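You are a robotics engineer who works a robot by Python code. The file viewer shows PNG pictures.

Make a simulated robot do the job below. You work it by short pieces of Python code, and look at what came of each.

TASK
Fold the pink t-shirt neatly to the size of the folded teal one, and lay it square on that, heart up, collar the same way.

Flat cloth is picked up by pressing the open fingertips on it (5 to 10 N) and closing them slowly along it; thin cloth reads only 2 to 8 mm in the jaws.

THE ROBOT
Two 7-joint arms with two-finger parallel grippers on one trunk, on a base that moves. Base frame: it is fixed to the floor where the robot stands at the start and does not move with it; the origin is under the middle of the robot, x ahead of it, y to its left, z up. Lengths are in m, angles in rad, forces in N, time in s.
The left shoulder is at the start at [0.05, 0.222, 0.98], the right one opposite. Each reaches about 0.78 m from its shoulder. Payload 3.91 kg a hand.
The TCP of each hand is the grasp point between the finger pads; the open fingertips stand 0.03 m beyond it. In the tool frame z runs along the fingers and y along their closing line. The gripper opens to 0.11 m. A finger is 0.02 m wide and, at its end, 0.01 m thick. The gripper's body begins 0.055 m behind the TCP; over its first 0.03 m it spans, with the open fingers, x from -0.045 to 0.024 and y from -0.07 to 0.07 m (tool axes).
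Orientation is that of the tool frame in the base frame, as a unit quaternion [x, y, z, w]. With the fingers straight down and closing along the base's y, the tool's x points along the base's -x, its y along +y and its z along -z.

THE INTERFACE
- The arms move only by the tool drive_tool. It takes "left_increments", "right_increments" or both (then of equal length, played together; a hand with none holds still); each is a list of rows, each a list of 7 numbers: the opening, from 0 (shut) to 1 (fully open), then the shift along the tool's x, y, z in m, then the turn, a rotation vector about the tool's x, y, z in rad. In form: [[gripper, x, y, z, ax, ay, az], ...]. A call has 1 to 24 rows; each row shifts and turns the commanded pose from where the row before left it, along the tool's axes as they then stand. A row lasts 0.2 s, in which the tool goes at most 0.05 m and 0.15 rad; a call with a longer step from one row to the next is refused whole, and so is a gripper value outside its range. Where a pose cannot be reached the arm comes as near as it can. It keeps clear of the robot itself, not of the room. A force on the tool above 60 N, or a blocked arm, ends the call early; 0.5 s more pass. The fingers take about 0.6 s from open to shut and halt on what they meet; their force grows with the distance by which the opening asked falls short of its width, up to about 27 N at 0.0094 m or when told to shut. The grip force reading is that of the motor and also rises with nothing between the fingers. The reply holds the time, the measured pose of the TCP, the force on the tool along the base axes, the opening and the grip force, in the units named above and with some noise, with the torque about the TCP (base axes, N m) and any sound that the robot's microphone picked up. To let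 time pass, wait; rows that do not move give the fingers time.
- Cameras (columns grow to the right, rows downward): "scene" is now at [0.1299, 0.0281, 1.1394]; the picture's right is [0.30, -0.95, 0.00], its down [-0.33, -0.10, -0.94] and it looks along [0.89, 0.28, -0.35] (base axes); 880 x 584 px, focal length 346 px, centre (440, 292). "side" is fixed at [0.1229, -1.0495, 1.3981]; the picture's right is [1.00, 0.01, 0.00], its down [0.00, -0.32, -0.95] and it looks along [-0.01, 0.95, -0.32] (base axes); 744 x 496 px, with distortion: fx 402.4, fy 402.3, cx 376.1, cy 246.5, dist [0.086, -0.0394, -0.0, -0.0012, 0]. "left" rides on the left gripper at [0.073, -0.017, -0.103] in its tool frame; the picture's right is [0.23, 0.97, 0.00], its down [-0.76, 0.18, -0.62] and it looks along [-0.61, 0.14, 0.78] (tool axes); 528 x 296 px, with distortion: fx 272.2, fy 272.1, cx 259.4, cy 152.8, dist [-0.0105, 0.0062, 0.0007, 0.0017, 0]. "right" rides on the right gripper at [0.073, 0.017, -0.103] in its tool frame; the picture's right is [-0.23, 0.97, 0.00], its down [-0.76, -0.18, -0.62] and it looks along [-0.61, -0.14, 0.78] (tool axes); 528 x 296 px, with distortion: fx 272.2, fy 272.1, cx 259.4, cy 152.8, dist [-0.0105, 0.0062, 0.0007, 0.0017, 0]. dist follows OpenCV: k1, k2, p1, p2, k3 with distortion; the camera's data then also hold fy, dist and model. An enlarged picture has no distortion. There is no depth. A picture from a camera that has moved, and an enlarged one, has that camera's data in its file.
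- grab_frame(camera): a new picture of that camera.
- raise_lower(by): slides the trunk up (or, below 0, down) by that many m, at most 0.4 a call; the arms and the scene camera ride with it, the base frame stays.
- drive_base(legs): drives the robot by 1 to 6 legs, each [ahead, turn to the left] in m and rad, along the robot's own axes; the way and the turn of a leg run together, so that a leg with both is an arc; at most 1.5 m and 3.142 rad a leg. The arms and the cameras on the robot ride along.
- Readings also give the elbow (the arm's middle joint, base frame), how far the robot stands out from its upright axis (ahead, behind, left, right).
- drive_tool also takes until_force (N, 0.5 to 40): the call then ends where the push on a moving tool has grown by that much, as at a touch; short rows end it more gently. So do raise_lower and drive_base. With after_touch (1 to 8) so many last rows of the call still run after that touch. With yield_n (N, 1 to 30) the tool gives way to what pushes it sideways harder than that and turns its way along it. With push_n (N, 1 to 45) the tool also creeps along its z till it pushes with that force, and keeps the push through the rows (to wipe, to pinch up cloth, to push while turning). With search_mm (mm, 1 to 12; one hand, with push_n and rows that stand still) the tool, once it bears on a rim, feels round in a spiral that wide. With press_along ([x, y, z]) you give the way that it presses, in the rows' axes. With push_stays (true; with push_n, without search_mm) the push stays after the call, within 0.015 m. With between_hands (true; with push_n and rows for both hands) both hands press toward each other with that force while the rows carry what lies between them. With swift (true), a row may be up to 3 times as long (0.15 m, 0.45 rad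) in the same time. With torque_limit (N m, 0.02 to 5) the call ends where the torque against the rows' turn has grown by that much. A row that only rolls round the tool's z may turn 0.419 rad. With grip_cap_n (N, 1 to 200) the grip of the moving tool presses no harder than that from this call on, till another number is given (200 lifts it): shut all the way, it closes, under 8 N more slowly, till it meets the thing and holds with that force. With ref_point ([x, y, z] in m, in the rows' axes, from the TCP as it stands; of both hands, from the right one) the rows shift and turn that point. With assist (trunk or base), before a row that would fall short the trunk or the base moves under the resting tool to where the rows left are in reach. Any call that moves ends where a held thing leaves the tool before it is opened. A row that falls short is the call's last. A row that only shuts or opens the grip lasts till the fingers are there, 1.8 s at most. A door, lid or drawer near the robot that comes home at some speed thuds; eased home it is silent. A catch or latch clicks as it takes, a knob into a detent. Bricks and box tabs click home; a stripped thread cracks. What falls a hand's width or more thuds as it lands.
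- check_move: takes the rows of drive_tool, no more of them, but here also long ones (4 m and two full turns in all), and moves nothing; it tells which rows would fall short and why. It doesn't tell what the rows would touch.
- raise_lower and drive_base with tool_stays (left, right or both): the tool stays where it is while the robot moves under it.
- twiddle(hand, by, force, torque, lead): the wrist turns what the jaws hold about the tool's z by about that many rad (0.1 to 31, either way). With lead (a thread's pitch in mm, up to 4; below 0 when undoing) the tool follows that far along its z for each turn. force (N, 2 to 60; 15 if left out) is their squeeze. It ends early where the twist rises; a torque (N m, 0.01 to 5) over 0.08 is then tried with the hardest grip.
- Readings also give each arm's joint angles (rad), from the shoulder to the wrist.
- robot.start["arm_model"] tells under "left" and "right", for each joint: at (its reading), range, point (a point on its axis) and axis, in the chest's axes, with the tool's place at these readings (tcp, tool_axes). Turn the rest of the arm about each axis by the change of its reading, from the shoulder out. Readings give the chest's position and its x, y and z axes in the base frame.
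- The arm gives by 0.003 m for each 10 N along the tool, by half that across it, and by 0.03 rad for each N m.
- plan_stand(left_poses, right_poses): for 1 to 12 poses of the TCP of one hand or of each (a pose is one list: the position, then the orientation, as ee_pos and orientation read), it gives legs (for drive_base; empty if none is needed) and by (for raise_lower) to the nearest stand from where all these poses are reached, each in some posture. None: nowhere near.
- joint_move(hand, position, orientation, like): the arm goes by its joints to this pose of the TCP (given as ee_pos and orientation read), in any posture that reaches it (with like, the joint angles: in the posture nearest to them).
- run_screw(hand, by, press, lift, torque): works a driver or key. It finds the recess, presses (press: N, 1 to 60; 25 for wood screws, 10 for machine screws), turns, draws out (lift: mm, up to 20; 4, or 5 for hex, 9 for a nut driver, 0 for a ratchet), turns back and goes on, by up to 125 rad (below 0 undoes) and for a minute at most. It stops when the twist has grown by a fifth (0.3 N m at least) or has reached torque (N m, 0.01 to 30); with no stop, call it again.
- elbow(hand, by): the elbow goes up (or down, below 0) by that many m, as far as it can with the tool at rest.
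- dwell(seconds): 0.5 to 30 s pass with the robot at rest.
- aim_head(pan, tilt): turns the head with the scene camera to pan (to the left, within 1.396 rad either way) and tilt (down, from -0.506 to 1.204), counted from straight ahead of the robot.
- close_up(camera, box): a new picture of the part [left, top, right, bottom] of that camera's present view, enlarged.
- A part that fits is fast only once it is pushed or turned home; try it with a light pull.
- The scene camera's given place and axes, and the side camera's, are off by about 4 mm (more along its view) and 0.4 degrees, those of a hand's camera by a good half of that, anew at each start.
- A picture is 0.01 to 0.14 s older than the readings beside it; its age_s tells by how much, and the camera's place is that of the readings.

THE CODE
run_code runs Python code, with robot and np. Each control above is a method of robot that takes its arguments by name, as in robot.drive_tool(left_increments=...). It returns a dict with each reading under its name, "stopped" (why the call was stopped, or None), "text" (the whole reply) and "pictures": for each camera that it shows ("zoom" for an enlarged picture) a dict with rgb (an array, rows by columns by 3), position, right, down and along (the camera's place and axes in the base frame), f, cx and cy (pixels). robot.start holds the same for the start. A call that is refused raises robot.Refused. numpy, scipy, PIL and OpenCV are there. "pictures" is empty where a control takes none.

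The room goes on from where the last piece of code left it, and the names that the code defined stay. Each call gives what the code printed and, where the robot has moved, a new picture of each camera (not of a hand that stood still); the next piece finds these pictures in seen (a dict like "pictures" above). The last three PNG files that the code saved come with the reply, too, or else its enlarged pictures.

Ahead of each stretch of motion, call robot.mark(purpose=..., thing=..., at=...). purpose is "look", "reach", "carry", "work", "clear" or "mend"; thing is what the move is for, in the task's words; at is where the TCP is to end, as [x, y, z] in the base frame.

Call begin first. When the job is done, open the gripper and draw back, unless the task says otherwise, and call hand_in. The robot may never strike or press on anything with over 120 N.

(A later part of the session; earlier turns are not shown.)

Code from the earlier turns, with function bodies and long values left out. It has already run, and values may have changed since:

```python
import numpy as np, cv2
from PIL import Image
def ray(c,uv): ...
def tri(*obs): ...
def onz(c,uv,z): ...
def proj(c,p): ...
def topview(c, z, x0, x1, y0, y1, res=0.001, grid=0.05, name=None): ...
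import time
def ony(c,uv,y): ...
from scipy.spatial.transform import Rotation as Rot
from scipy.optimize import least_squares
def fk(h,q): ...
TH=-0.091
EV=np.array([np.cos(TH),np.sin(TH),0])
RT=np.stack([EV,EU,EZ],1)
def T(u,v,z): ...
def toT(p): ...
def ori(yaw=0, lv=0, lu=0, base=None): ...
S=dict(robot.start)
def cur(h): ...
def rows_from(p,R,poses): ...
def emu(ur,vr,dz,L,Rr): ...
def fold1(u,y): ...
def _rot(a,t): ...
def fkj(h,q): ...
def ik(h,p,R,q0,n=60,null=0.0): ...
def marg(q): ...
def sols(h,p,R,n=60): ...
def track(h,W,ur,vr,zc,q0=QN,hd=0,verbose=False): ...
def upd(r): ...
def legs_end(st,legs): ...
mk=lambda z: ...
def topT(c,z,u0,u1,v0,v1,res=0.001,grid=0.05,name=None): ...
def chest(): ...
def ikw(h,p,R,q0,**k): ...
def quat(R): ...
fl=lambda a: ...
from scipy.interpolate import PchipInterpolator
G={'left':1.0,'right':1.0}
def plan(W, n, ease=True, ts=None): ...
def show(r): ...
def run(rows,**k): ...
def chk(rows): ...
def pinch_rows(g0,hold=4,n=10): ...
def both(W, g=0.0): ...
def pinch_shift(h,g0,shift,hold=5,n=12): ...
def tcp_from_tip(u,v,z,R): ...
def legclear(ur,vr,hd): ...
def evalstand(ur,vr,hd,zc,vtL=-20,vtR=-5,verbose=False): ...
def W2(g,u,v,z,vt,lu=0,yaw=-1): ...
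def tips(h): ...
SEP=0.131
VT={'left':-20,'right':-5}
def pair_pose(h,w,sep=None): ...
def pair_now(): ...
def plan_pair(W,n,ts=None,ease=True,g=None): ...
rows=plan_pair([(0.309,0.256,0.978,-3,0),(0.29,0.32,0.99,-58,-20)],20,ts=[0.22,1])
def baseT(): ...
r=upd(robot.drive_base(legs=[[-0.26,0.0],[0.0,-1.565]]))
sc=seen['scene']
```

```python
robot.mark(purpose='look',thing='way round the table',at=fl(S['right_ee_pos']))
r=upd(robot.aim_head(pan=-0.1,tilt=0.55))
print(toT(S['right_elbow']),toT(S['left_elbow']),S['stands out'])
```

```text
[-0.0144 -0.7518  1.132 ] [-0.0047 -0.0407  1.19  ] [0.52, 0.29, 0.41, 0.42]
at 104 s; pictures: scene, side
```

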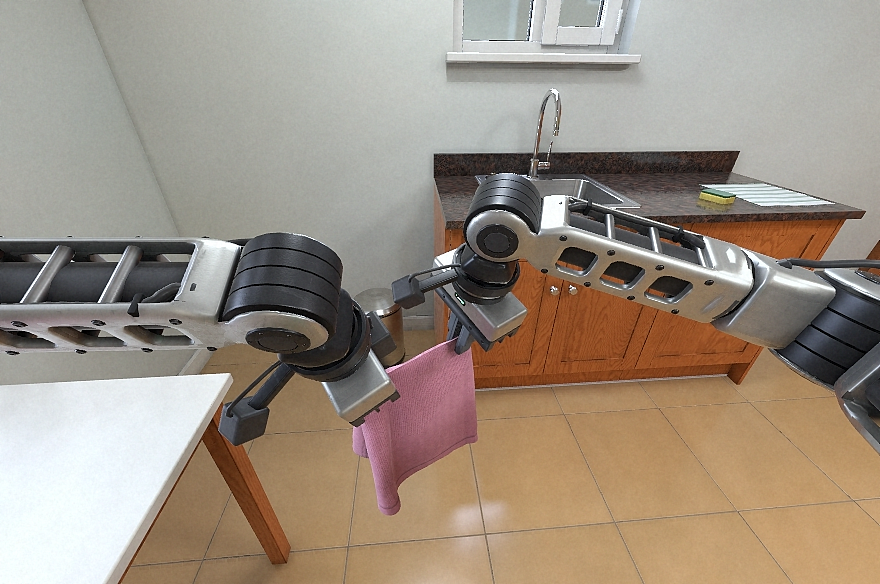

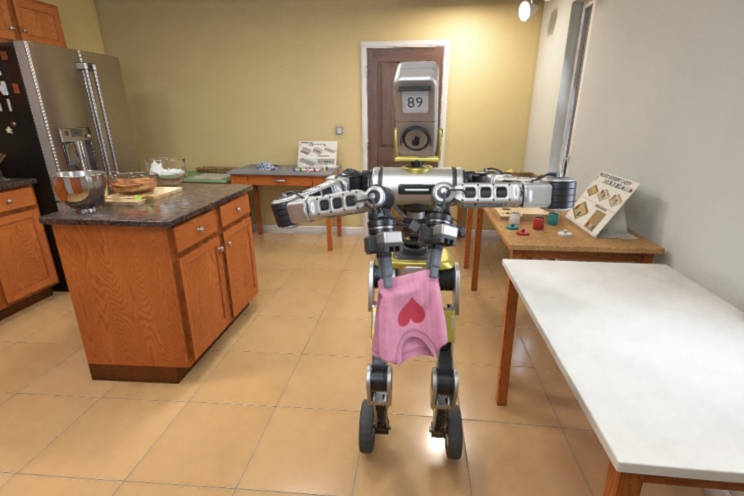

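```python
st=np.array(S['robot x, y, heading']);goal=np.r_[T(-0.695,0.11,0)[:2],TH+np.radians(58)]
mk=lambda z:[[0.66,0.15],[z[0],z[1]],[0.13,z[2]],[0.07,0]]
z=least_squares(lambda z:legs_end(st,mk(z))-goal,[0.5,1.0,1.3]).x
legs=[[float(a),float(b)] for a,b in mk(z)];print(legs)
s0=st.copy()
for s_,a_ in legs:
    for f in np.linspace(0.2,1,5):
        x,y,t=legs_end(s0,[[s_*f,a_*f]]);B=lambda ax,ly:toT([x+ax*np.cos(t)-ly*np.sin(t),y+ax*np.sin(t)+ly*np.cos(t),0])[:2]
        dt=lambda p:np.hypot(max(-0.41-p[0],0),max(-p[1],0))
        dc=lambda p:np.hypot(max(p[0]+0.92,0),max(p[1]+0.51,0))
        body=[B(ax,ly) for ax in(-0.2,0,0.12) for ly in(-0.22,0.22)]+[B(-0.29,0),B(0.16,0.16),B(0.16,-0.16)]
        print(np.round(B(0,0),2),'hd %.0f'%np.degrees(t-TH),'body-table %.2f'%min(map(dt,body)),'body-cab %.2f'%min(map(dc,body)),'shirt-cab %.2f'%dc(B(0.52,-0.1)),'Relb',np.round(B(0.32,-0.35),2),'Rhand',np.round(B(0.5,-0.1),2))
    s0=legs_end(s0,[[s_,a_]])
```

```text
[[0.66, 0.15], [0.5442121593150608, 0.8888923094643677], [0.13, 1.5293986566923436], [0.07, 0.0]]
[ 0.17 -0.4 ] hd -87 body-table 0.17 body-cab 0.93 shirt-cab 0.57 Relb [-0.16 -0.73] Rhand [-0.33 -0.48]
[ 0.04 -0.39] hd -86 body-table 0.16 body-cab 0.79 shirt-cab 0.44 Relb [-0.3  -0.71] Rhand [-0.46 -0.45]
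[-0.09 -0.38] hd -84 body-table 0.15 body-cab 0.65 shirt-cab 0.31 Relb [-0.44 -0.69] Rhand [-0.6  -0.43]
[-0.22 -0.36] hd -82 body-table 0.13 body-cab 0.52 shirt-cab 0.21 Relb [-0.59 -0.67] Rhand [-0.73 -0.39]
[-0.35 -0.34] hd -81 body-table 0.11 body-cab 0.39 shirt-cab 0.16 Relb [-0.72 -0.64] Rhand [-0.86 -0.36]
[-0.46 -0.32] hd -70 body-table 0.11 body-cab 0.28 shirt-cab 0.28 Relb [-0.88 -0.54] Rhand [-0.96 -0.24]
[-0.56 -0.27] hd -60 body-table 0.09 body-cab 0.19 shirt-cab 0.41 Relb [-1.01 -0.41] Rhand [-1.04 -0.11]
[-0.64 -0.21] hd -50 body-table 0.10 body-cab 0.19 shirt-cab 0.56 Relb [-1.11 -0.27] Rhand [-1.09  0.04]
[-0.72 -0.13] hd -40 body-table 0.14 body-cab 0.18 shirt-cab 0.71 Relb [-1.2  -0.11] Rhand [-1.12  0.19]
[-0.78 -0.04] hd -30 body-table 0.13 body-cab 0.19 shirt-cab 0.87 Relb [-1.25  0.06] Rhand [-1.12  0.34]
[-0.79 -0.02] hd -12 body-table 0.17 body-cab 0.25 shirt-cab 0.98 Relb [-1.2   0.22] Rhand [-1.    0.45]
[-0.79  0.01] hd 5 body-table 0.15 body-cab 0.25 shirt-cab 1.05 Relb [-1.11  0.36] Rhand [-0.85  0.52]
[-0.79  0.03] hd 23 body-table 0.13 body-cab 0.28 shirt-cab 1.09 Relb [-0.99  0.47] Rhand [-0.68  0.53]
[-0.77  0.06] hd 40 body-table 0.12 body-cab 0.33 shirt-cab 1.10 Relb [-0.83  0.53] Rhand [-0.53  0.5 ]
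[-0.75  0.07] hd 58 body-table 0.12 body-cab 0.31 shirt-cab 1.09 Relb [-0.67  0.54] Rhand [-0.38  0.42]
[-0.74  0.08] hd 58 body-table 0.11 body-cab 0.32 shirt-cab 1.11 Relb [-0.66  0.55] Rhand [-0.37  0.43]
[-0.73  0.09] hd 58 body-table 0.10 body-cab 0.33 shirt-cab 1.12 Relb [-0.64  0.55] Rhand [-0.36  0.44]
[-0.72  0.1 ] hd 58 body-table 0.09 body-cab 0.35 shirt-cab 1.13 Relb [-0.63  0.56] Rhand [-0.35  0.44]
[-0.71  0.1 ] hd 58 body-table 0.08 body-cab 0.36 shirt-cab 1.14 Relb [-0.62  0.57] Rhand [-0.34  0.45]
[-0.7   0.11] hd 58 body-table 0.06 body-cab 0.37 shirt-cab 1.16 Relb [-0.61  0.58] Rhand [-0.32  0.46]
at 104 s; pictures: none, as the robot has not moved
```

```python
robot.mark(purpose='carry',thing='pink t-shirt',at=fl(T(-0.135,0.537,1.05)))
r=upd(robot.raise_lower(by=0.07));print(r['stopped'],r['chest position'])
r=upd(robot.drive_base(legs=legs[:2]));show(r);print(baseT())
if r['stopped'] is None:
    st=np.array(S['robot x, y, heading'])
    mk=lambda z:[[z[0],z[1]],[z[2],0]]
    z=least_squares(lambda z:legs_end(st,mk(z))-goal,[0.13,1.53,0.07]).x
    legs2=[[float(a),float(b)] for a,b in mk(z)];print(legs2)
    if 0.03<z[0]<0.22 and -0.02<z[2]<0.16:
        r=upd(robot.drive_base(legs=legs2));show(r);print(baseT())
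        r=upd(robot.aim_head(pan=0.0,tilt=0.8))
print(pair_now(),toT(S['right_elbow']))
```

```text
None [0.2491, 0.3402, 1.2326]
t 112.1 stopped None
left [-0.9453  0.3409  1.0869] F [0.3, -0.5, -0.5] open 0.0065 gf 3.4 q [ 1.68  0.53 -1.6   2.13  1.18 -1.44  0.56]
right [-1.0838  0.3455  1.0879] F [2.0, 0.1, -1.3] open 0.0077 gf 8.4 q [ 1.44  0.53 -1.3   1.81  1.21 -1.58  2.25]
[ -0.7802  -0.0393 -29.5073]
[[0.13002976693198748, 1.5272909661567113], [0.0662905612774566, 0.0]]
t 117.2 stopped None
left [-0.3193  0.2924  1.0868] F [0.1, 0.3, -0.1] open 0.0065 gf 3.5 q [ 1.68  0.53 -1.6   2.13  1.18 -1.44  0.56]
right [-0.3207  0.4312  1.0875] F [0.6, 1.5, 1.2] open 0.0077 gf 8.1 q [ 1.44  0.53 -1.3   1.81  1.21 -1.58  2.25]
[-0.696   0.1081 58.0979]
(array([ -0.3101,   0.3684,   1.0602,  -0.3403, -20.3172]), np.float64(0.1312948994367803), np.float64(-0.0008723115838009665)) [-0.6138  0.5802  1.202 ]
at 118 s; pictures: scene, right, left, side
```

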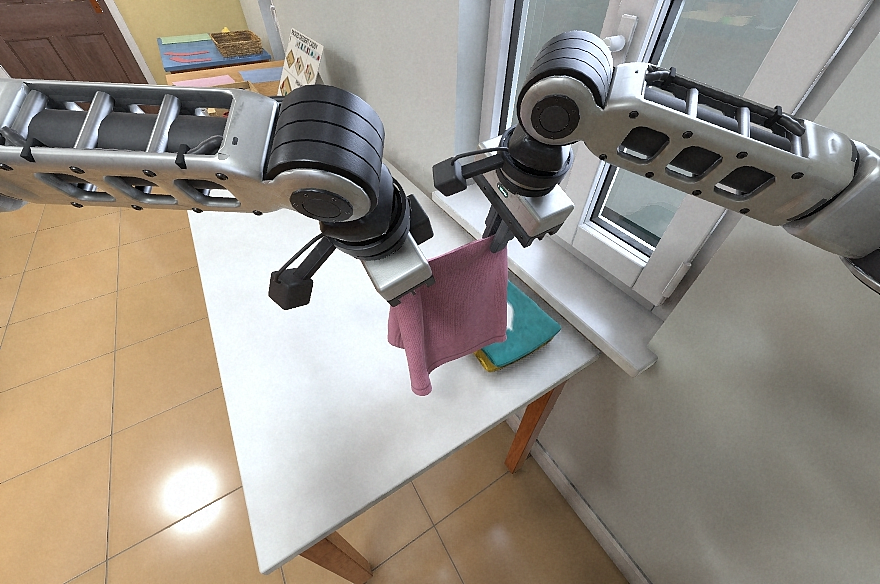

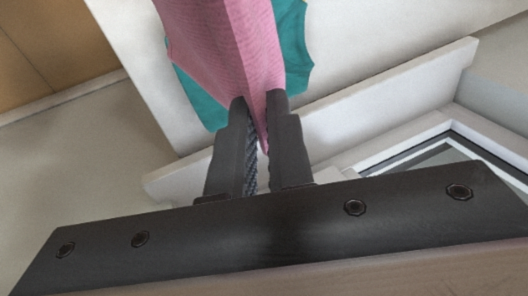

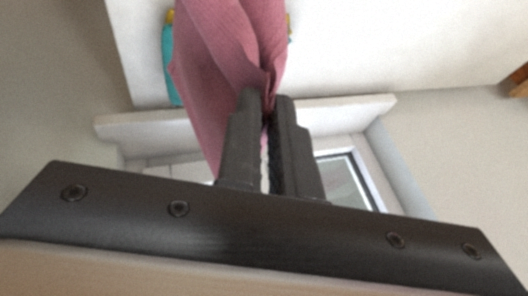

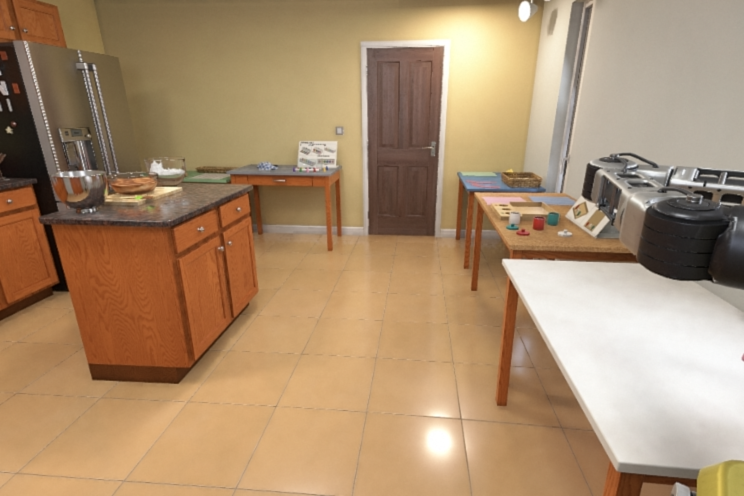

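```python
sc=seen['scene'];L=seen['left'];Rr=seen['right']
for k,uv in {'tNR':(263,573),'tFR':(600,352)}.items(): print(k,toT(onz(sc,uv,0.75)))
print('skirting top',toT(onz(sc,(640,560),0.09)),'floor',toT(onz(sc,(610,562),0)))
for k,(s1,s2) in {'sill corner':((636,378),(143,183)),}.items():
    p,e=tri((sc,s1),(Rr,s2));print(k,toT(p),np.round(e,4))
p,e=tri((sc,(650,340)),(L,(122,145)));print('jamb foot',toT(p),e)
print('jamb on sill',toT(onz(sc,(648,343),0.79)))
d=robot.close_up(camera='scene',box=[370,225,620,410])['pictures']['zoom']
Image.fromarray(d['rgb']).save('a.png')
a=topT(d,0.788,-0.42,-0.06,0.38,0.72,0.0006,0.02);b=topT(Rr,0.788,-0.42,-0.06,0.38,0.72,0.0006,0.02)
Image.fromarray(np.hstack([a,b])).save('b.png')
```

```text
tNR [-0.417  -0.0004  0.75  ]
tFR [-0.4156  0.6744  0.75  ]
skirting top [-0.7755  0.7427  0.09  ] floor [-0.7428  0.7     0.    ]
sill corner [-0.497   0.6745  0.7706] [0.0049 0.0049]
jamb foot [-0.4592  0.756   0.7819] [np.float64(0.0009372615945922749), np.float64(0.0009372615945922614)]
jamb on sill [-0.4629  0.739   0.79  ]
at 120 s; pictures: a.png, b.png
```

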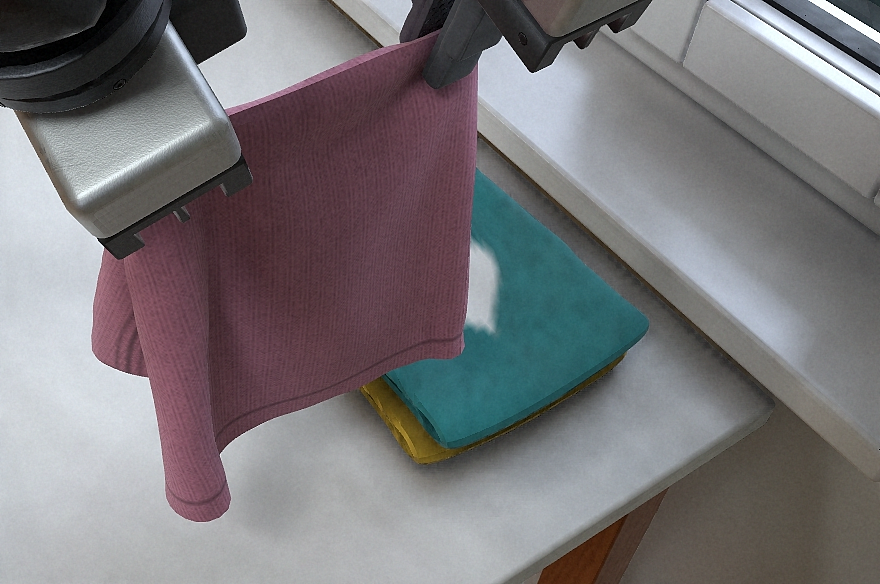

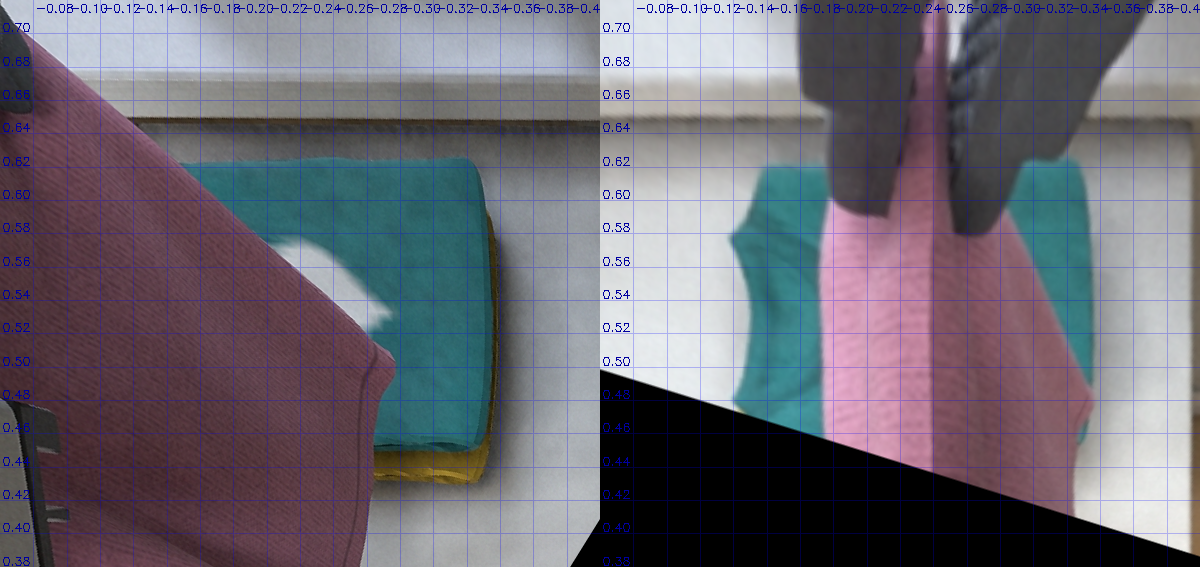

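```python
p,e=tri((d,(463,353)),(Rr,(176,53)));print('hem far',toT(p),e)
for z in(0.86,0.87,0.88): print(z,'hem near cone',toT(onz(d,(200,521),z)),'hem mid',toT(onz(d,(320,404),z)),'shoulder',toT(onz(d,(110,368),z)))
print(toT(onz(d,(483,62),1.07)))
full=[(-0.20,0.50,1.05,0,-35),(-0.118,0.537,1.012,0,-45),(-0.125,0.537,0.988,0,-45),(-0.19,0.537,0.95,0,-42),(-0.27,0.537,0.875,0,-38),(-0.335,0.537,0.815,0,-35),(-0.36,0.537,0.85,0,-33)]
print(chk({h+'_increments':rows_from(*cur(h),[(0,)+pair_pose(h,w) for w in full]) for h in('left','right')}))
```

```text
hem far [-0.3433  0.4511  0.8774] [np.float64(0.0014937536222474294), np.float64(0.00149375362224735)]
0.86 hem near cone [-0.3465  0.2877  0.86  ] hem mid [-0.3207  0.3762  0.86  ] shoulder [-0.2399  0.291   0.86  ]
0.87 hem near cone [-0.3514  0.2855  0.87  ] hem mid [-0.3262  0.3721  0.87  ] shoulder [-0.247   0.2887  0.87  ]
0.88 hem near cone [-0.3564  0.2832  0.88  ] hem mid [-0.3316  0.368   0.88  ] shoulder [-0.2541  0.2863  0.88  ]
[-0.3305  0.4422  1.07  ]
every row is in reach
True
at 120 s; pictures: scene, side
```

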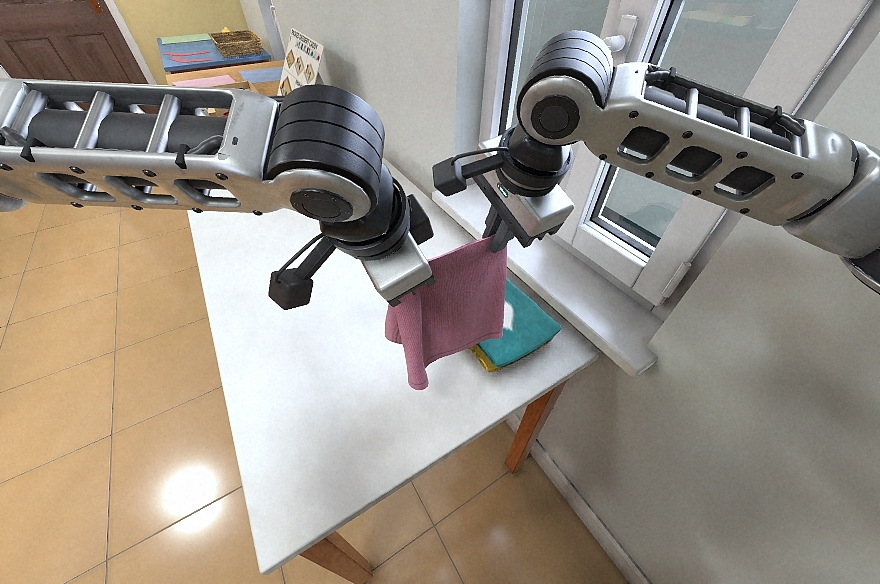

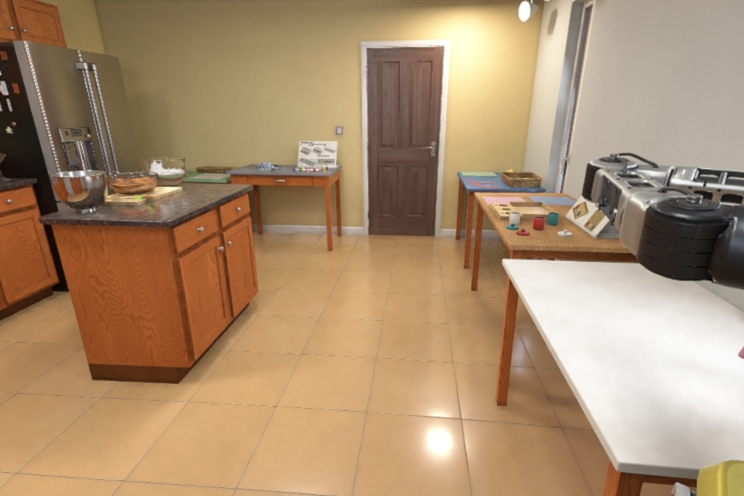

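```python
robot.mark(purpose='carry',thing='pink t-shirt',at=fl(T(-0.128,0.537,1.02)))
rows=plan_pair([(-0.205,0.49,1.045,0,-36),(-0.108,0.537,0.995,0,-47)],20)
if chk(rows): r=run(rows)
print(pair_now(),toT(S['right_elbow']))
time.sleep(1.5)
d=robot.close_up(camera='scene',box=[350,170,600,380])['pictures']['zoom']
Image.fromarray(d['rgb']).save('a.png')
```

```text
every row is in reach
t 124.7 stopped None
left [-0.1297  0.4618  1.0143] F [0.3, 0.4, 0.6] open 0.0062 gf 2.5 q [ 1.49  0.01 -1.82  1.    0.74 -1.04  0.18]
right [-0.1296  0.5995  1.0152] F [0.5, 1.2, 1.0] open 0.0077 gf 7.9 q [ 1.28  0.2  -1.14  0.63  1.19 -0.74  1.38]
["left joints allow a turn about the tool's z of: [3.491, -3.665]", "right joints allow a turn about the tool's z of: [1.571, -4.363]", 'stops so far: 1']
(array([ -0.1084,   0.537 ,   0.9949,   0.5957, -46.9497]), np.float64(0.12991912951195342), np.float64(-0.00025522866510807596)) [-0.5477  0.5129  1.158 ]
at 125 s; pictures: scene, right, left, side, a.png
```

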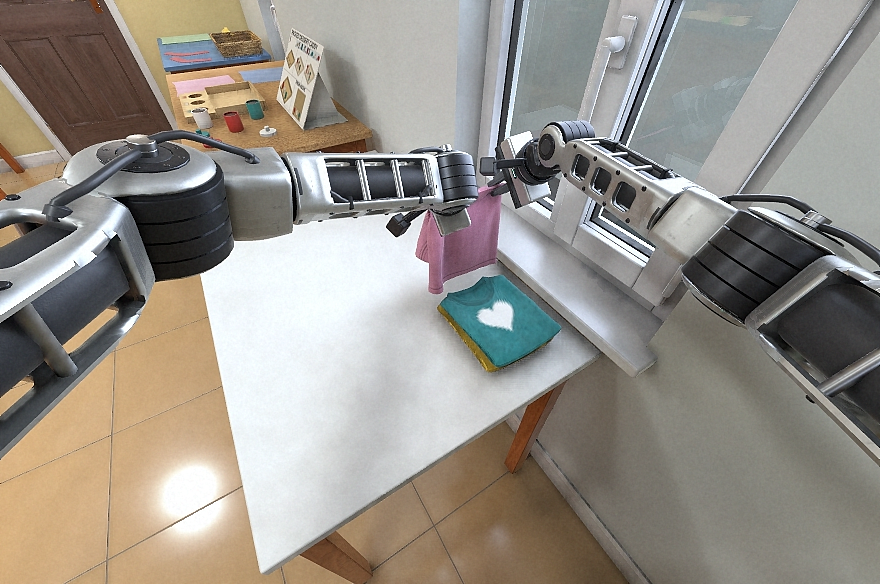

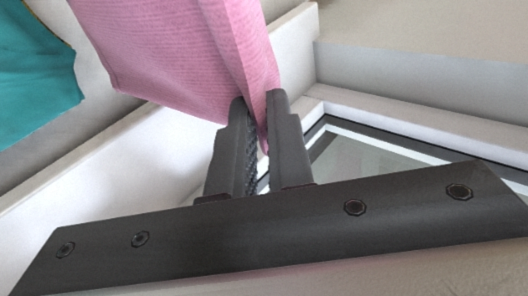

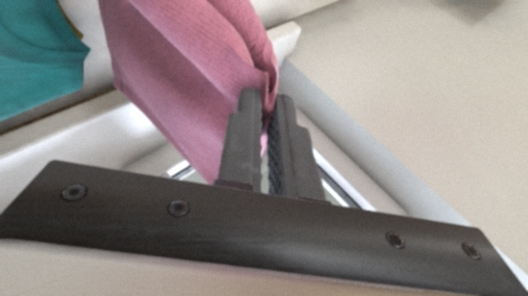

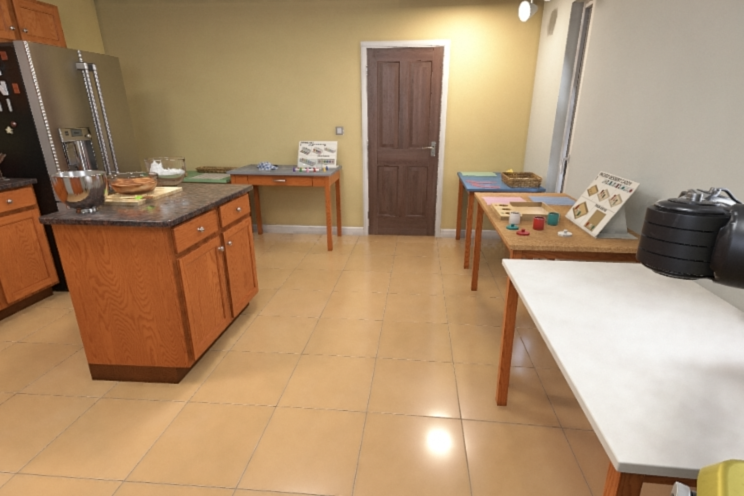

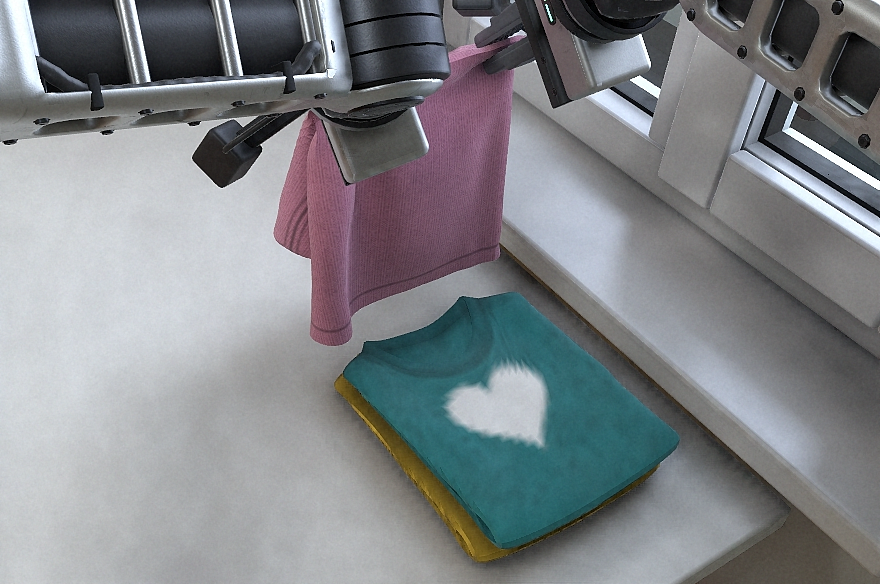

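```python
Rr=seen['right'];L=seen['left']
p,e=tri((d,(499,258)),(Rr,(114,87)),(L,(116,89)));print('hem far',toT(p),np.round(e,4));zh=p[2]
for z in(zh-0.005,zh+0.005): print(z,'cone',toT(onz(d,(332,346),z)),'cone L',toT(onz(d,(311,334),z)),'mid',toT(onz(d,(400,292),z)),'shoulder',toT(onz(d,(280,246),z)))
for k,uv,z in(('colN',(364,342),0.782),('colF',(462,296),0.782),('shN',(343,373),0.787),('shF',(516,293),0.787),('noseN',(500,546),0.785),('noseF',(679,440),0.785)): print(k,toT(onz(d,uv,z)))
```

```text
hem far [-0.1268  0.6197  0.807 ] [0.0015 0.0011 0.0009]
0.8020215269617037 cone [-0.1368  0.4468  0.802 ] cone L [-0.1165  0.4394  0.802 ] mid [-0.1135  0.5278  0.802 ] shoulder [-0.0087  0.4715  0.802 ]
0.8120215269617037 cone [-0.145   0.4419  0.812 ] cone L [-0.1251  0.4346  0.812 ] mid [-0.1221  0.5214  0.812 ] shoulder [-0.0192  0.4661  0.812 ]
colN [-0.1304  0.4814  0.782 ]
colF [-0.1287  0.5833  0.782 ]
shN [-0.1543  0.4461  0.787 ]
shF [-0.1542  0.6214  0.787 ]
noseN [-0.344  0.454  0.785]
noseF [-0.3426  0.6245  0.785 ]
at 125 s; pictures: none, as the robot has not moved
```

```python
robot.mark(purpose='carry',thing='pink t-shirt',at=fl(T(-0.357,0.541,0.828)))
rows=plan_pair([(-0.128,0.541,0.975,0,-47),(-0.175,0.541,0.958,0,-47),(-0.225,0.541,0.92,0,-47)],13)
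if chk(rows): r=run(rows)
print(pair_now(),toT(S['right_elbow']))
d=robot.close_up(camera='scene',box=[380,200,610,390])['pictures']['zoom']
Image.fromarray(d['rgb']).save('a.png')
```

```text
every row is in reach
t 128.3 stopped None
left [-0.2447  0.4649  0.9394] F [1.3, 0.8, 0.7] open 0.0062 gf 3.3 q [ 1.37 -0.09 -1.91  1.18  0.56 -1.22  0.51]
right [-0.2468  0.6029  0.9406] F [-1.0, 3.2, 0.5] open 0.0077 gf 7.9 q [ 1.02  0.65 -1.22  1.3   0.96 -0.65  1.76]
["left joints allow a turn about the tool's z of: [3.84, -3.316]", "right joints allow a turn about the tool's z of: [2.269, -6.283]", 'stops so far: 1']
(array([ -0.2245,   0.5404,   0.9202,  -0.4379, -46.8629]), np.float64(0.1305476253256104), np.float64(-1.1126735631528106e-05)) [-0.6711  0.5794  1.11  ]
at 128 s; pictures: scene, right, left, side, a.png
```

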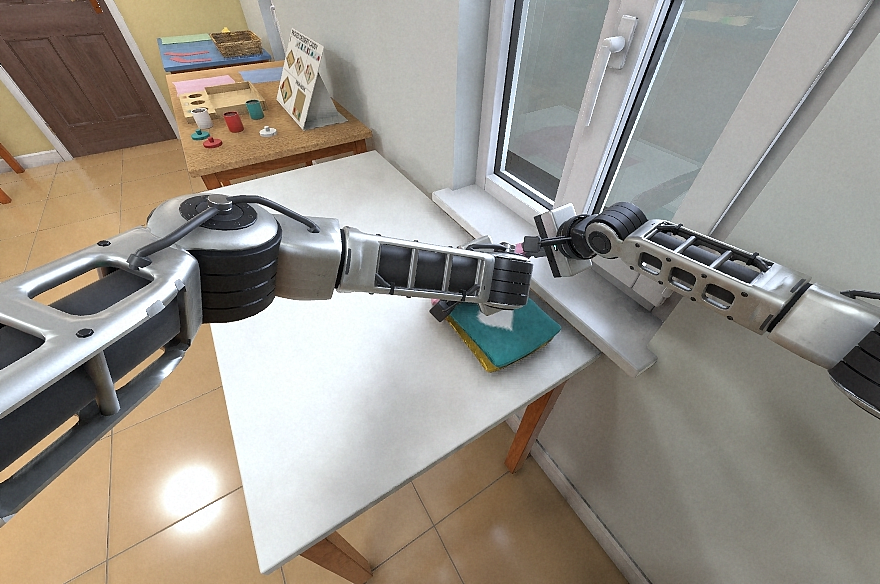

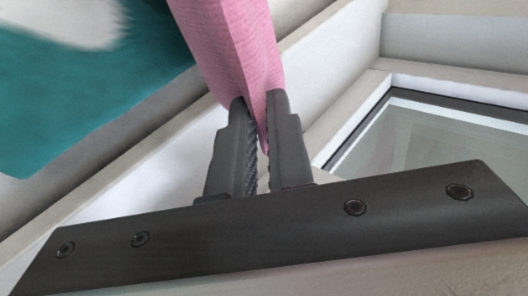

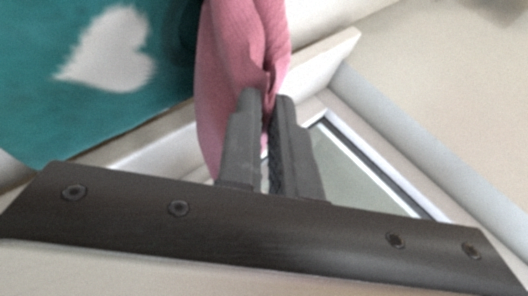

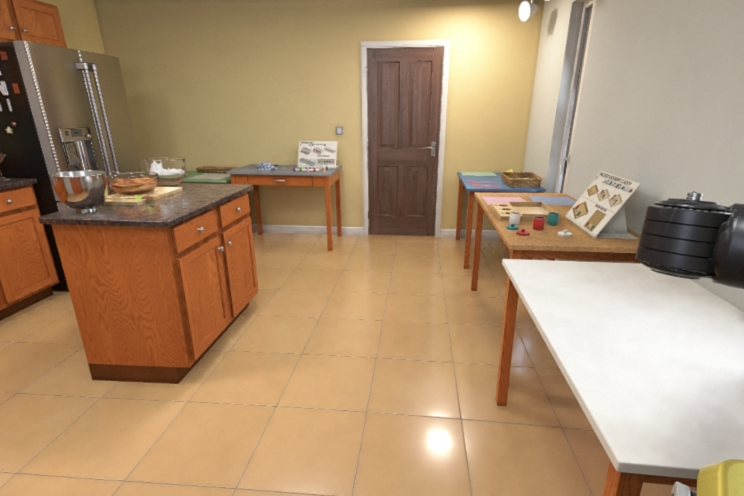

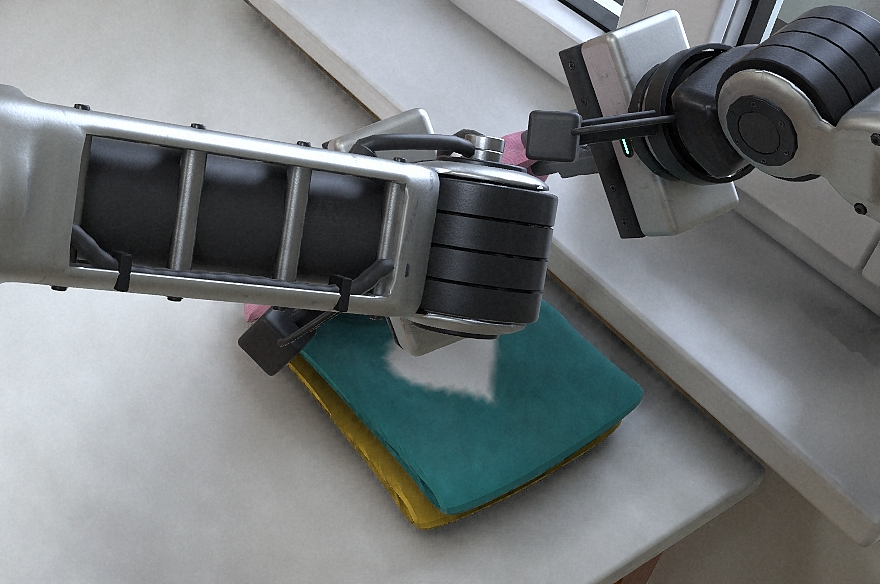

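```python
rows=plan_pair([(-0.28,0.541,0.866,0,-48),(-0.32,0.541,0.826,0,-50),(-0.334,0.541,0.811,0,-50)],14)
if chk(rows): r=run(rows)
print(pair_now(),toT(S['right_elbow']))
d=robot.close_up(camera='scene',box=[380,220,610,410])['pictures']['zoom']
Image.fromarray(d['rgb']).save('a.png')
```

```text
every row is in reach
t 135.1 stopped None
left [-0.3558  0.4652  0.8289] F [1.1, 0.2, 1.2] open 0.0065 gf 3.3 q [ 1.01 -0.31 -2.    0.97  0.25 -1.31  0.68]
right [-0.3566  0.6043  0.8293] F [-1.4, 4.1, -0.9] open 0.0077 gf 8.8 q [ 0.65  0.85 -1.17  1.44  0.68 -0.33  1.92]
["left joints allow a turn about the tool's z of: [3.84, -2.793]", "right joints allow a turn about the tool's z of: [2.443, -6.283]", 'stops so far: 1']
(array([ -0.334 ,   0.5413,   0.8105,   0.2831, -50.1457]), np.float64(0.13138197850085015), np.float64(-0.0006735172507470466)) [-0.7648  0.5759  1.07  ]
at 135 s; pictures: scene, right, left, side, a.png
```

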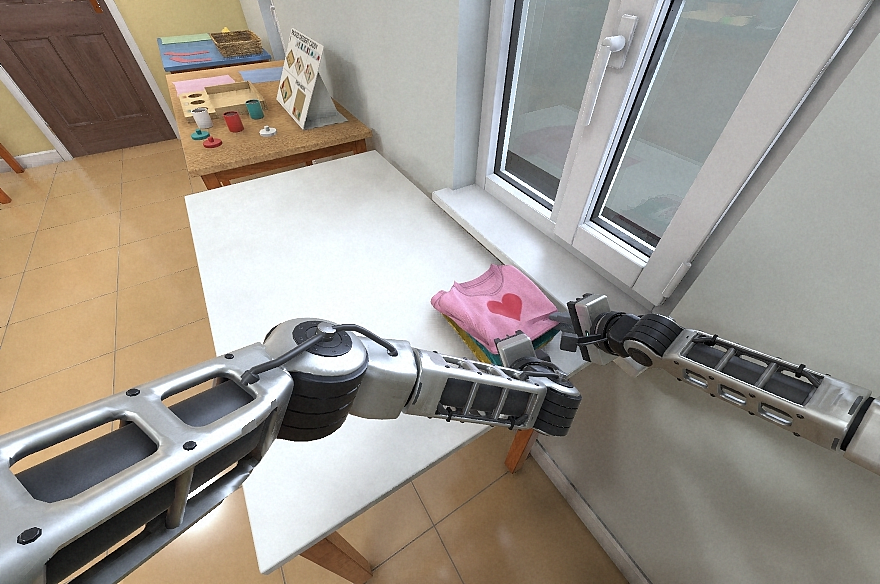

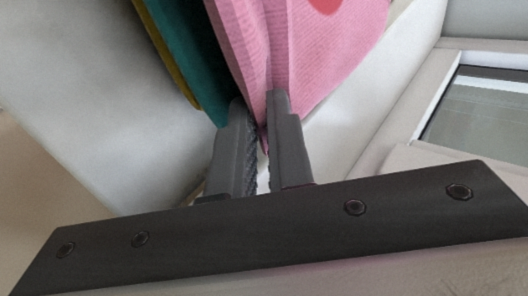

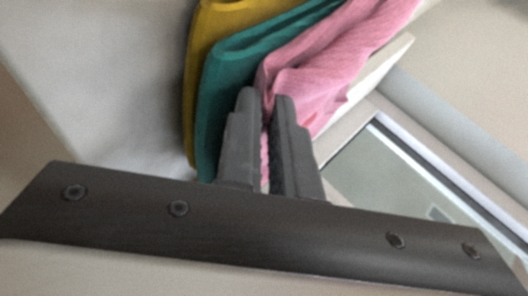

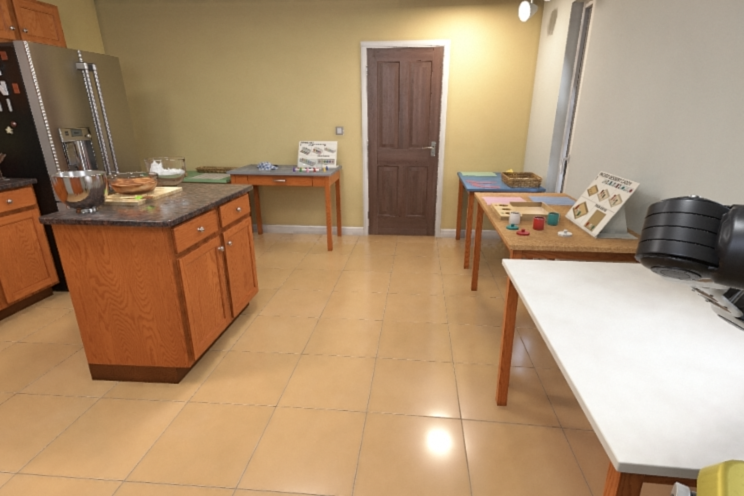

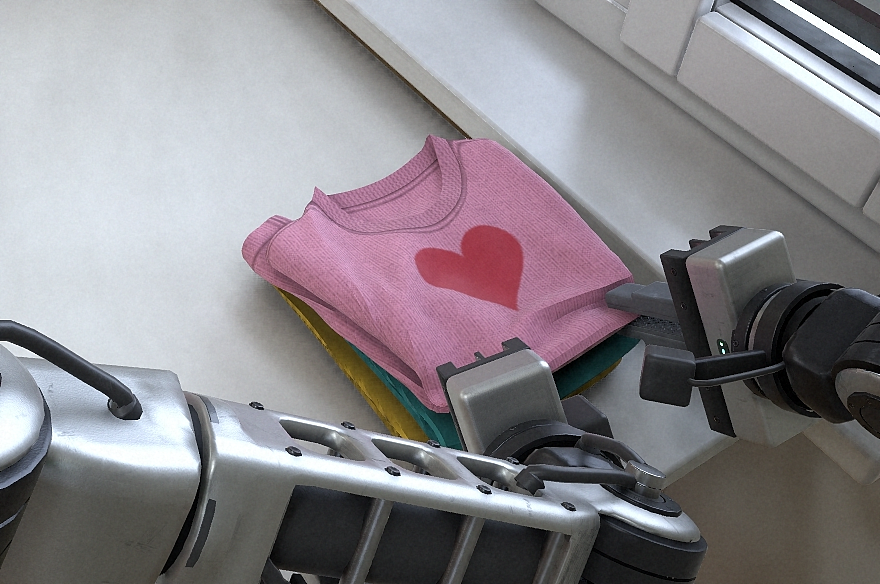

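```python
d=robot.close_up(camera='scene',box=[420,250,580,370])['pictures']['zoom']
Image.fromarray(d['rgb']).save('a.png')
TEAL=[(-0.154,0.448),(-0.131,0.483),(-0.131,0.583),(-0.154,0.623),(-0.352,0.623),(-0.352,0.450)]
def overlay(c,z,name=None,res=0.0005):
    im=topT(c,z,-0.40,-0.08,0.39,0.68,res,0.02)
    pts=np.array([[(-0.08-u)/res,(0.68-v)/res] for u,v in TEAL],np.int32);cv2.polylines(im,[pts],True,(255,255,0),1)
    if name: Image.fromarray(im).save(name)
    return im
Image.fromarray(np.hstack([overlay(d,0.80),overlay(d,0.822)])).save('b.png')
l=robot.close_up(camera='left',box=[170,0,450,157])['pictures']['zoom'];Image.fromarray(l['rgb']).save('c.png')
```

```text
at 135 s; pictures: a.png, b.png, c.png
```

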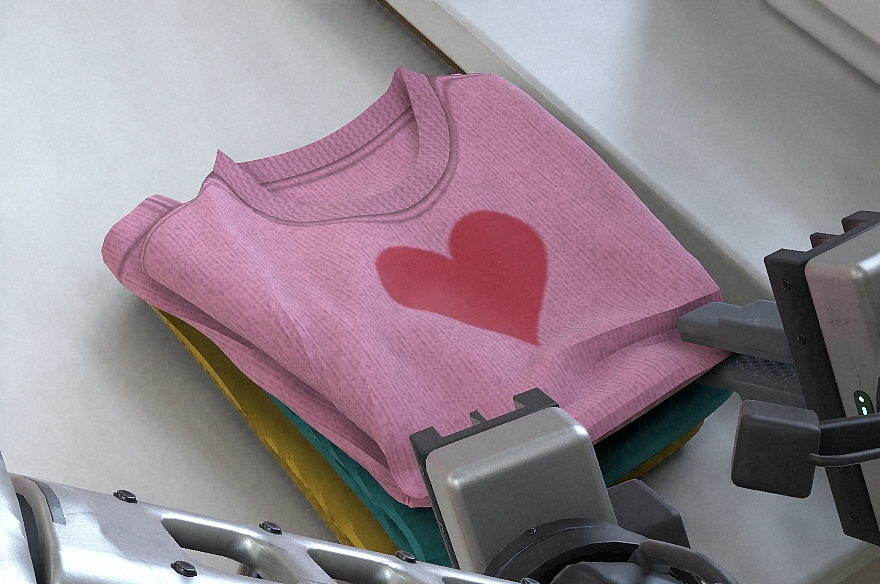

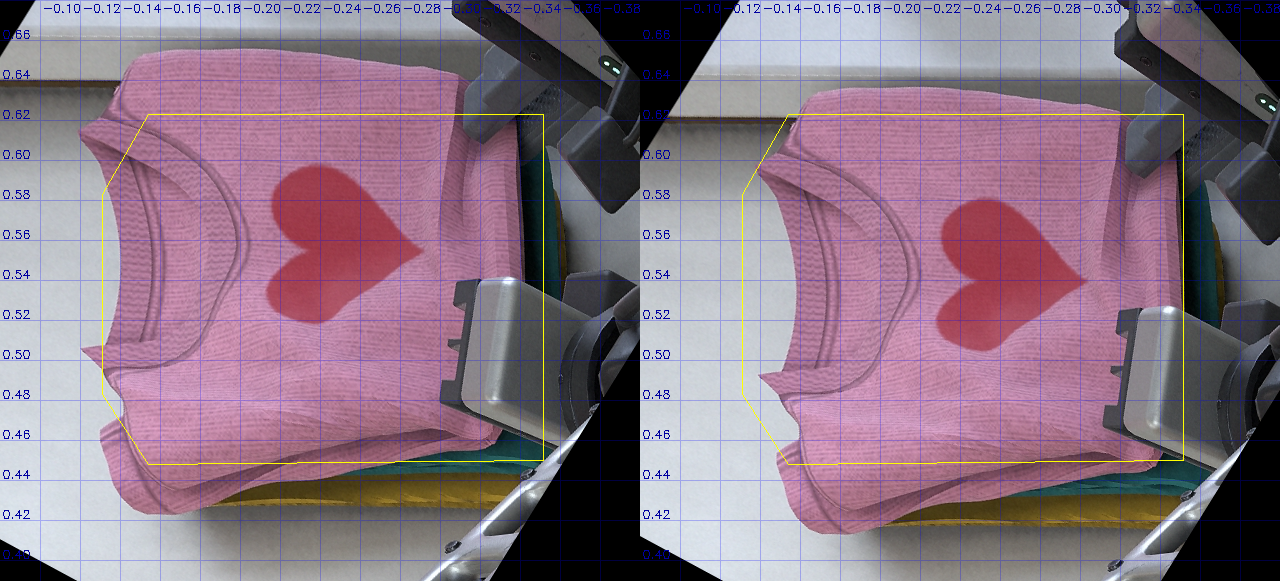

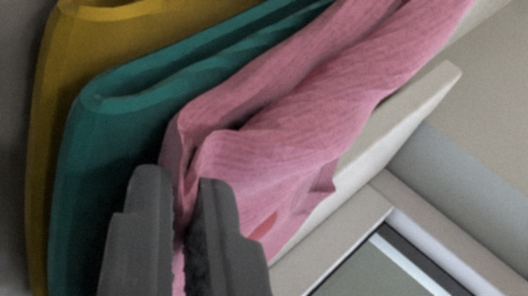

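```python
robot.mark(purpose='clear',thing='pink t-shirt',at=fl(T(-0.39,0.541,0.87)))
rows=plan_pair([(-0.335,0.541,0.812,0,-50),(-0.338,0.541,0.814,0,-50),(-0.358,0.541,0.826,0,-47),(-0.372,0.538,0.86,0,-35)],11,ts=[3,4,7,11],ease=False,g=[0.17,0.22,0.24,0.26])
if chk(rows): r=run(rows)
print(toT(S['right_elbow']))
d=robot.close_up(camera='scene',box=[420,250,580,380])['pictures']['zoom']
Image.fromarray(d['rgb']).save('a.png')
Image.fromarray(np.hstack([overlay(d,0.80),overlay(d,0.82)])).save('b.png')
```

```text
every row is in reach
t 137.8 stopped None
left [-0.3887  0.4623  0.8837] F [0.1, 0.0, 0.4] open 0.027 gf 0.1 q [ 1.11 -0.2  -1.78  1.28  0.46 -1.4   0.59]
right [-0.3884  0.6007  0.8844] F [-1.0, 2.2, 1.1] open 0.0276 gf 0.0 q [ 0.86  0.99 -1.26  1.68  0.92 -0.74  1.85]
["left joints allow a turn about the tool's z of: [3.84, -2.967]", "right joints allow a turn about the tool's z of: [2.269, -5.76]", 'stops so far: 1']
[-0.7745  0.6019  1.119 ]
at 138 s; pictures: scene, right, left, side, a.png, b.png
```

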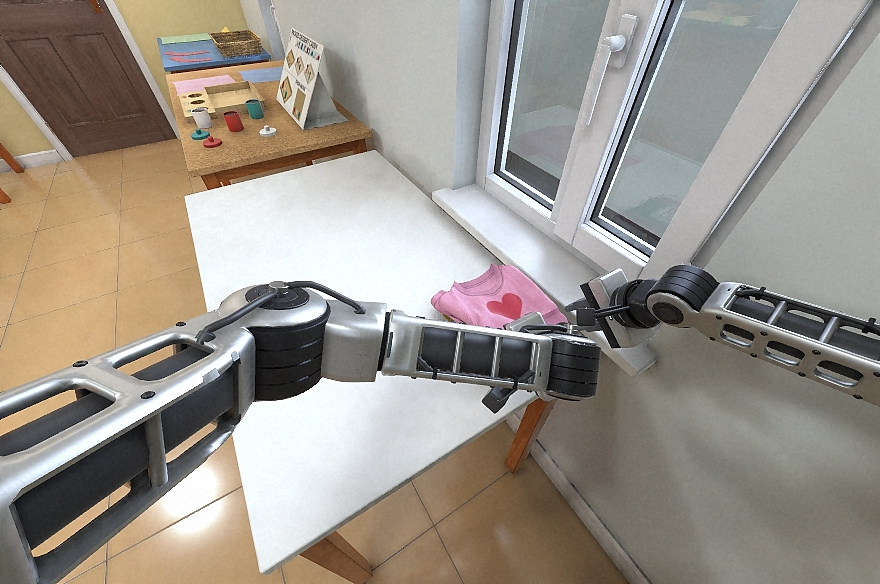

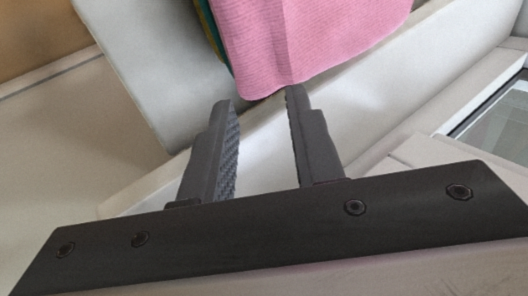

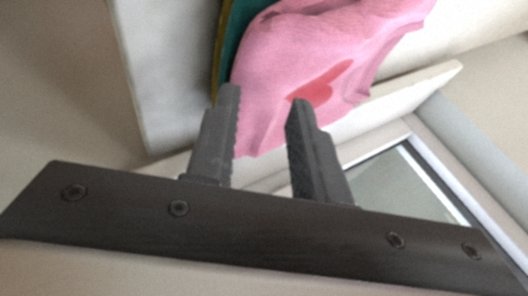

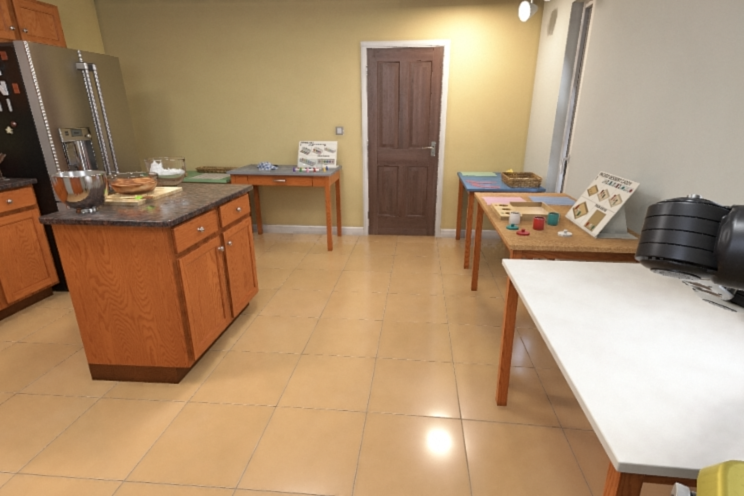

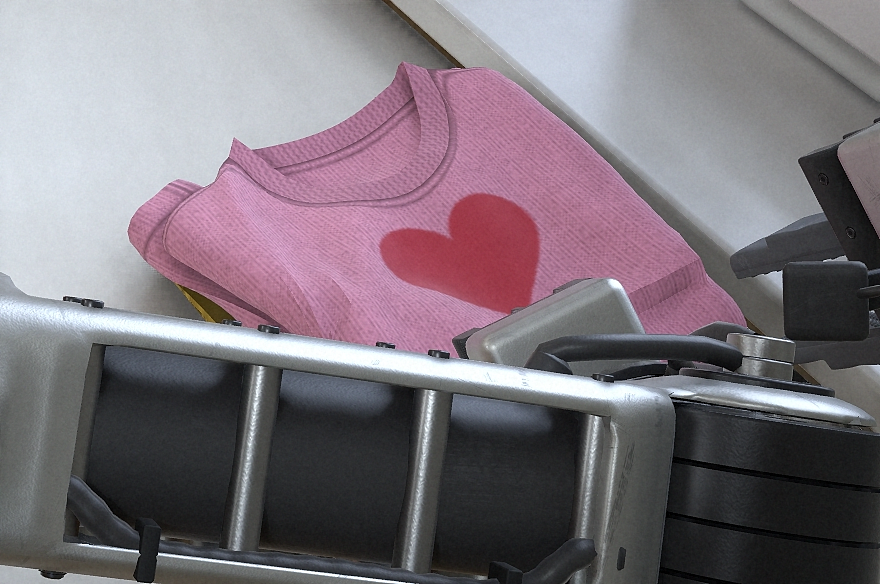

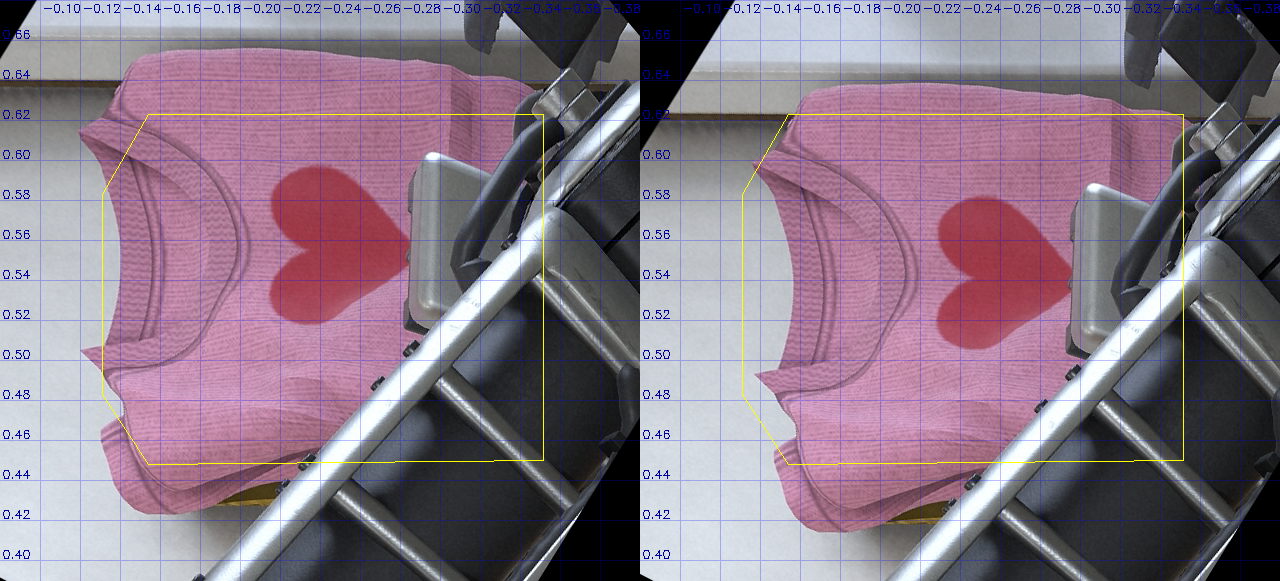

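```python
def WH(g,u,v,z,vt,lu=0,psi=0,roll=0):
    R=Rot.from_euler('z',psi,degrees=True).as_matrix()@ori(roll,vt,lu);return (g,T(u,v,z)-0.03*R[:,2],R)
robot.mark(purpose='mend',thing='near edge of the pink t-shirt',at=fl(T(-0.19,0.34,0.84)))
rows=plan({'left':[WH(0.12,-0.30,0.385,0.865,-36,-18),WH(0.0,-0.185,0.36,0.822,-55,0,-8)]},16)
if chk(rows): r=run(rows)
d=robot.close_up(camera='scene',box=[410,250,580,385])['pictures']['zoom']
Image.fromarray(d['rgb']).save('a.png')
Image.fromarray(np.hstack([overlay(d,0.80),overlay(d,0.82)])).save('b.png')
l=robot.close_up(camera='left',box=[90,0,440,196])['pictures']['zoom']
Image.fromarray(l['rgb']).rotate(180).resize((1056,592),Image.LANCZOS).save('c.png')
```

```text
every row is in reach
t 141.5 stopped None
left [-0.1814  0.3352  0.8397] F [0.8, -0.3, 1.9] open 0.0 gf 20.9 q [ 1.44  0.31 -2.56  1.08  0.98  0.52  0.68]
right [-0.3893  0.6005  0.8846] F [-1.7, 2.1, 1.0] open 0.0276 gf 0.2 q [ 0.85  0.99 -1.26  1.68  0.92 -0.74  1.86]
["left joints allow a turn about the tool's z of: [4.887, -2.269]", 'stops so far: 1']
at 142 s; pictures: scene, left, side, a.png, b.png, c.png
```

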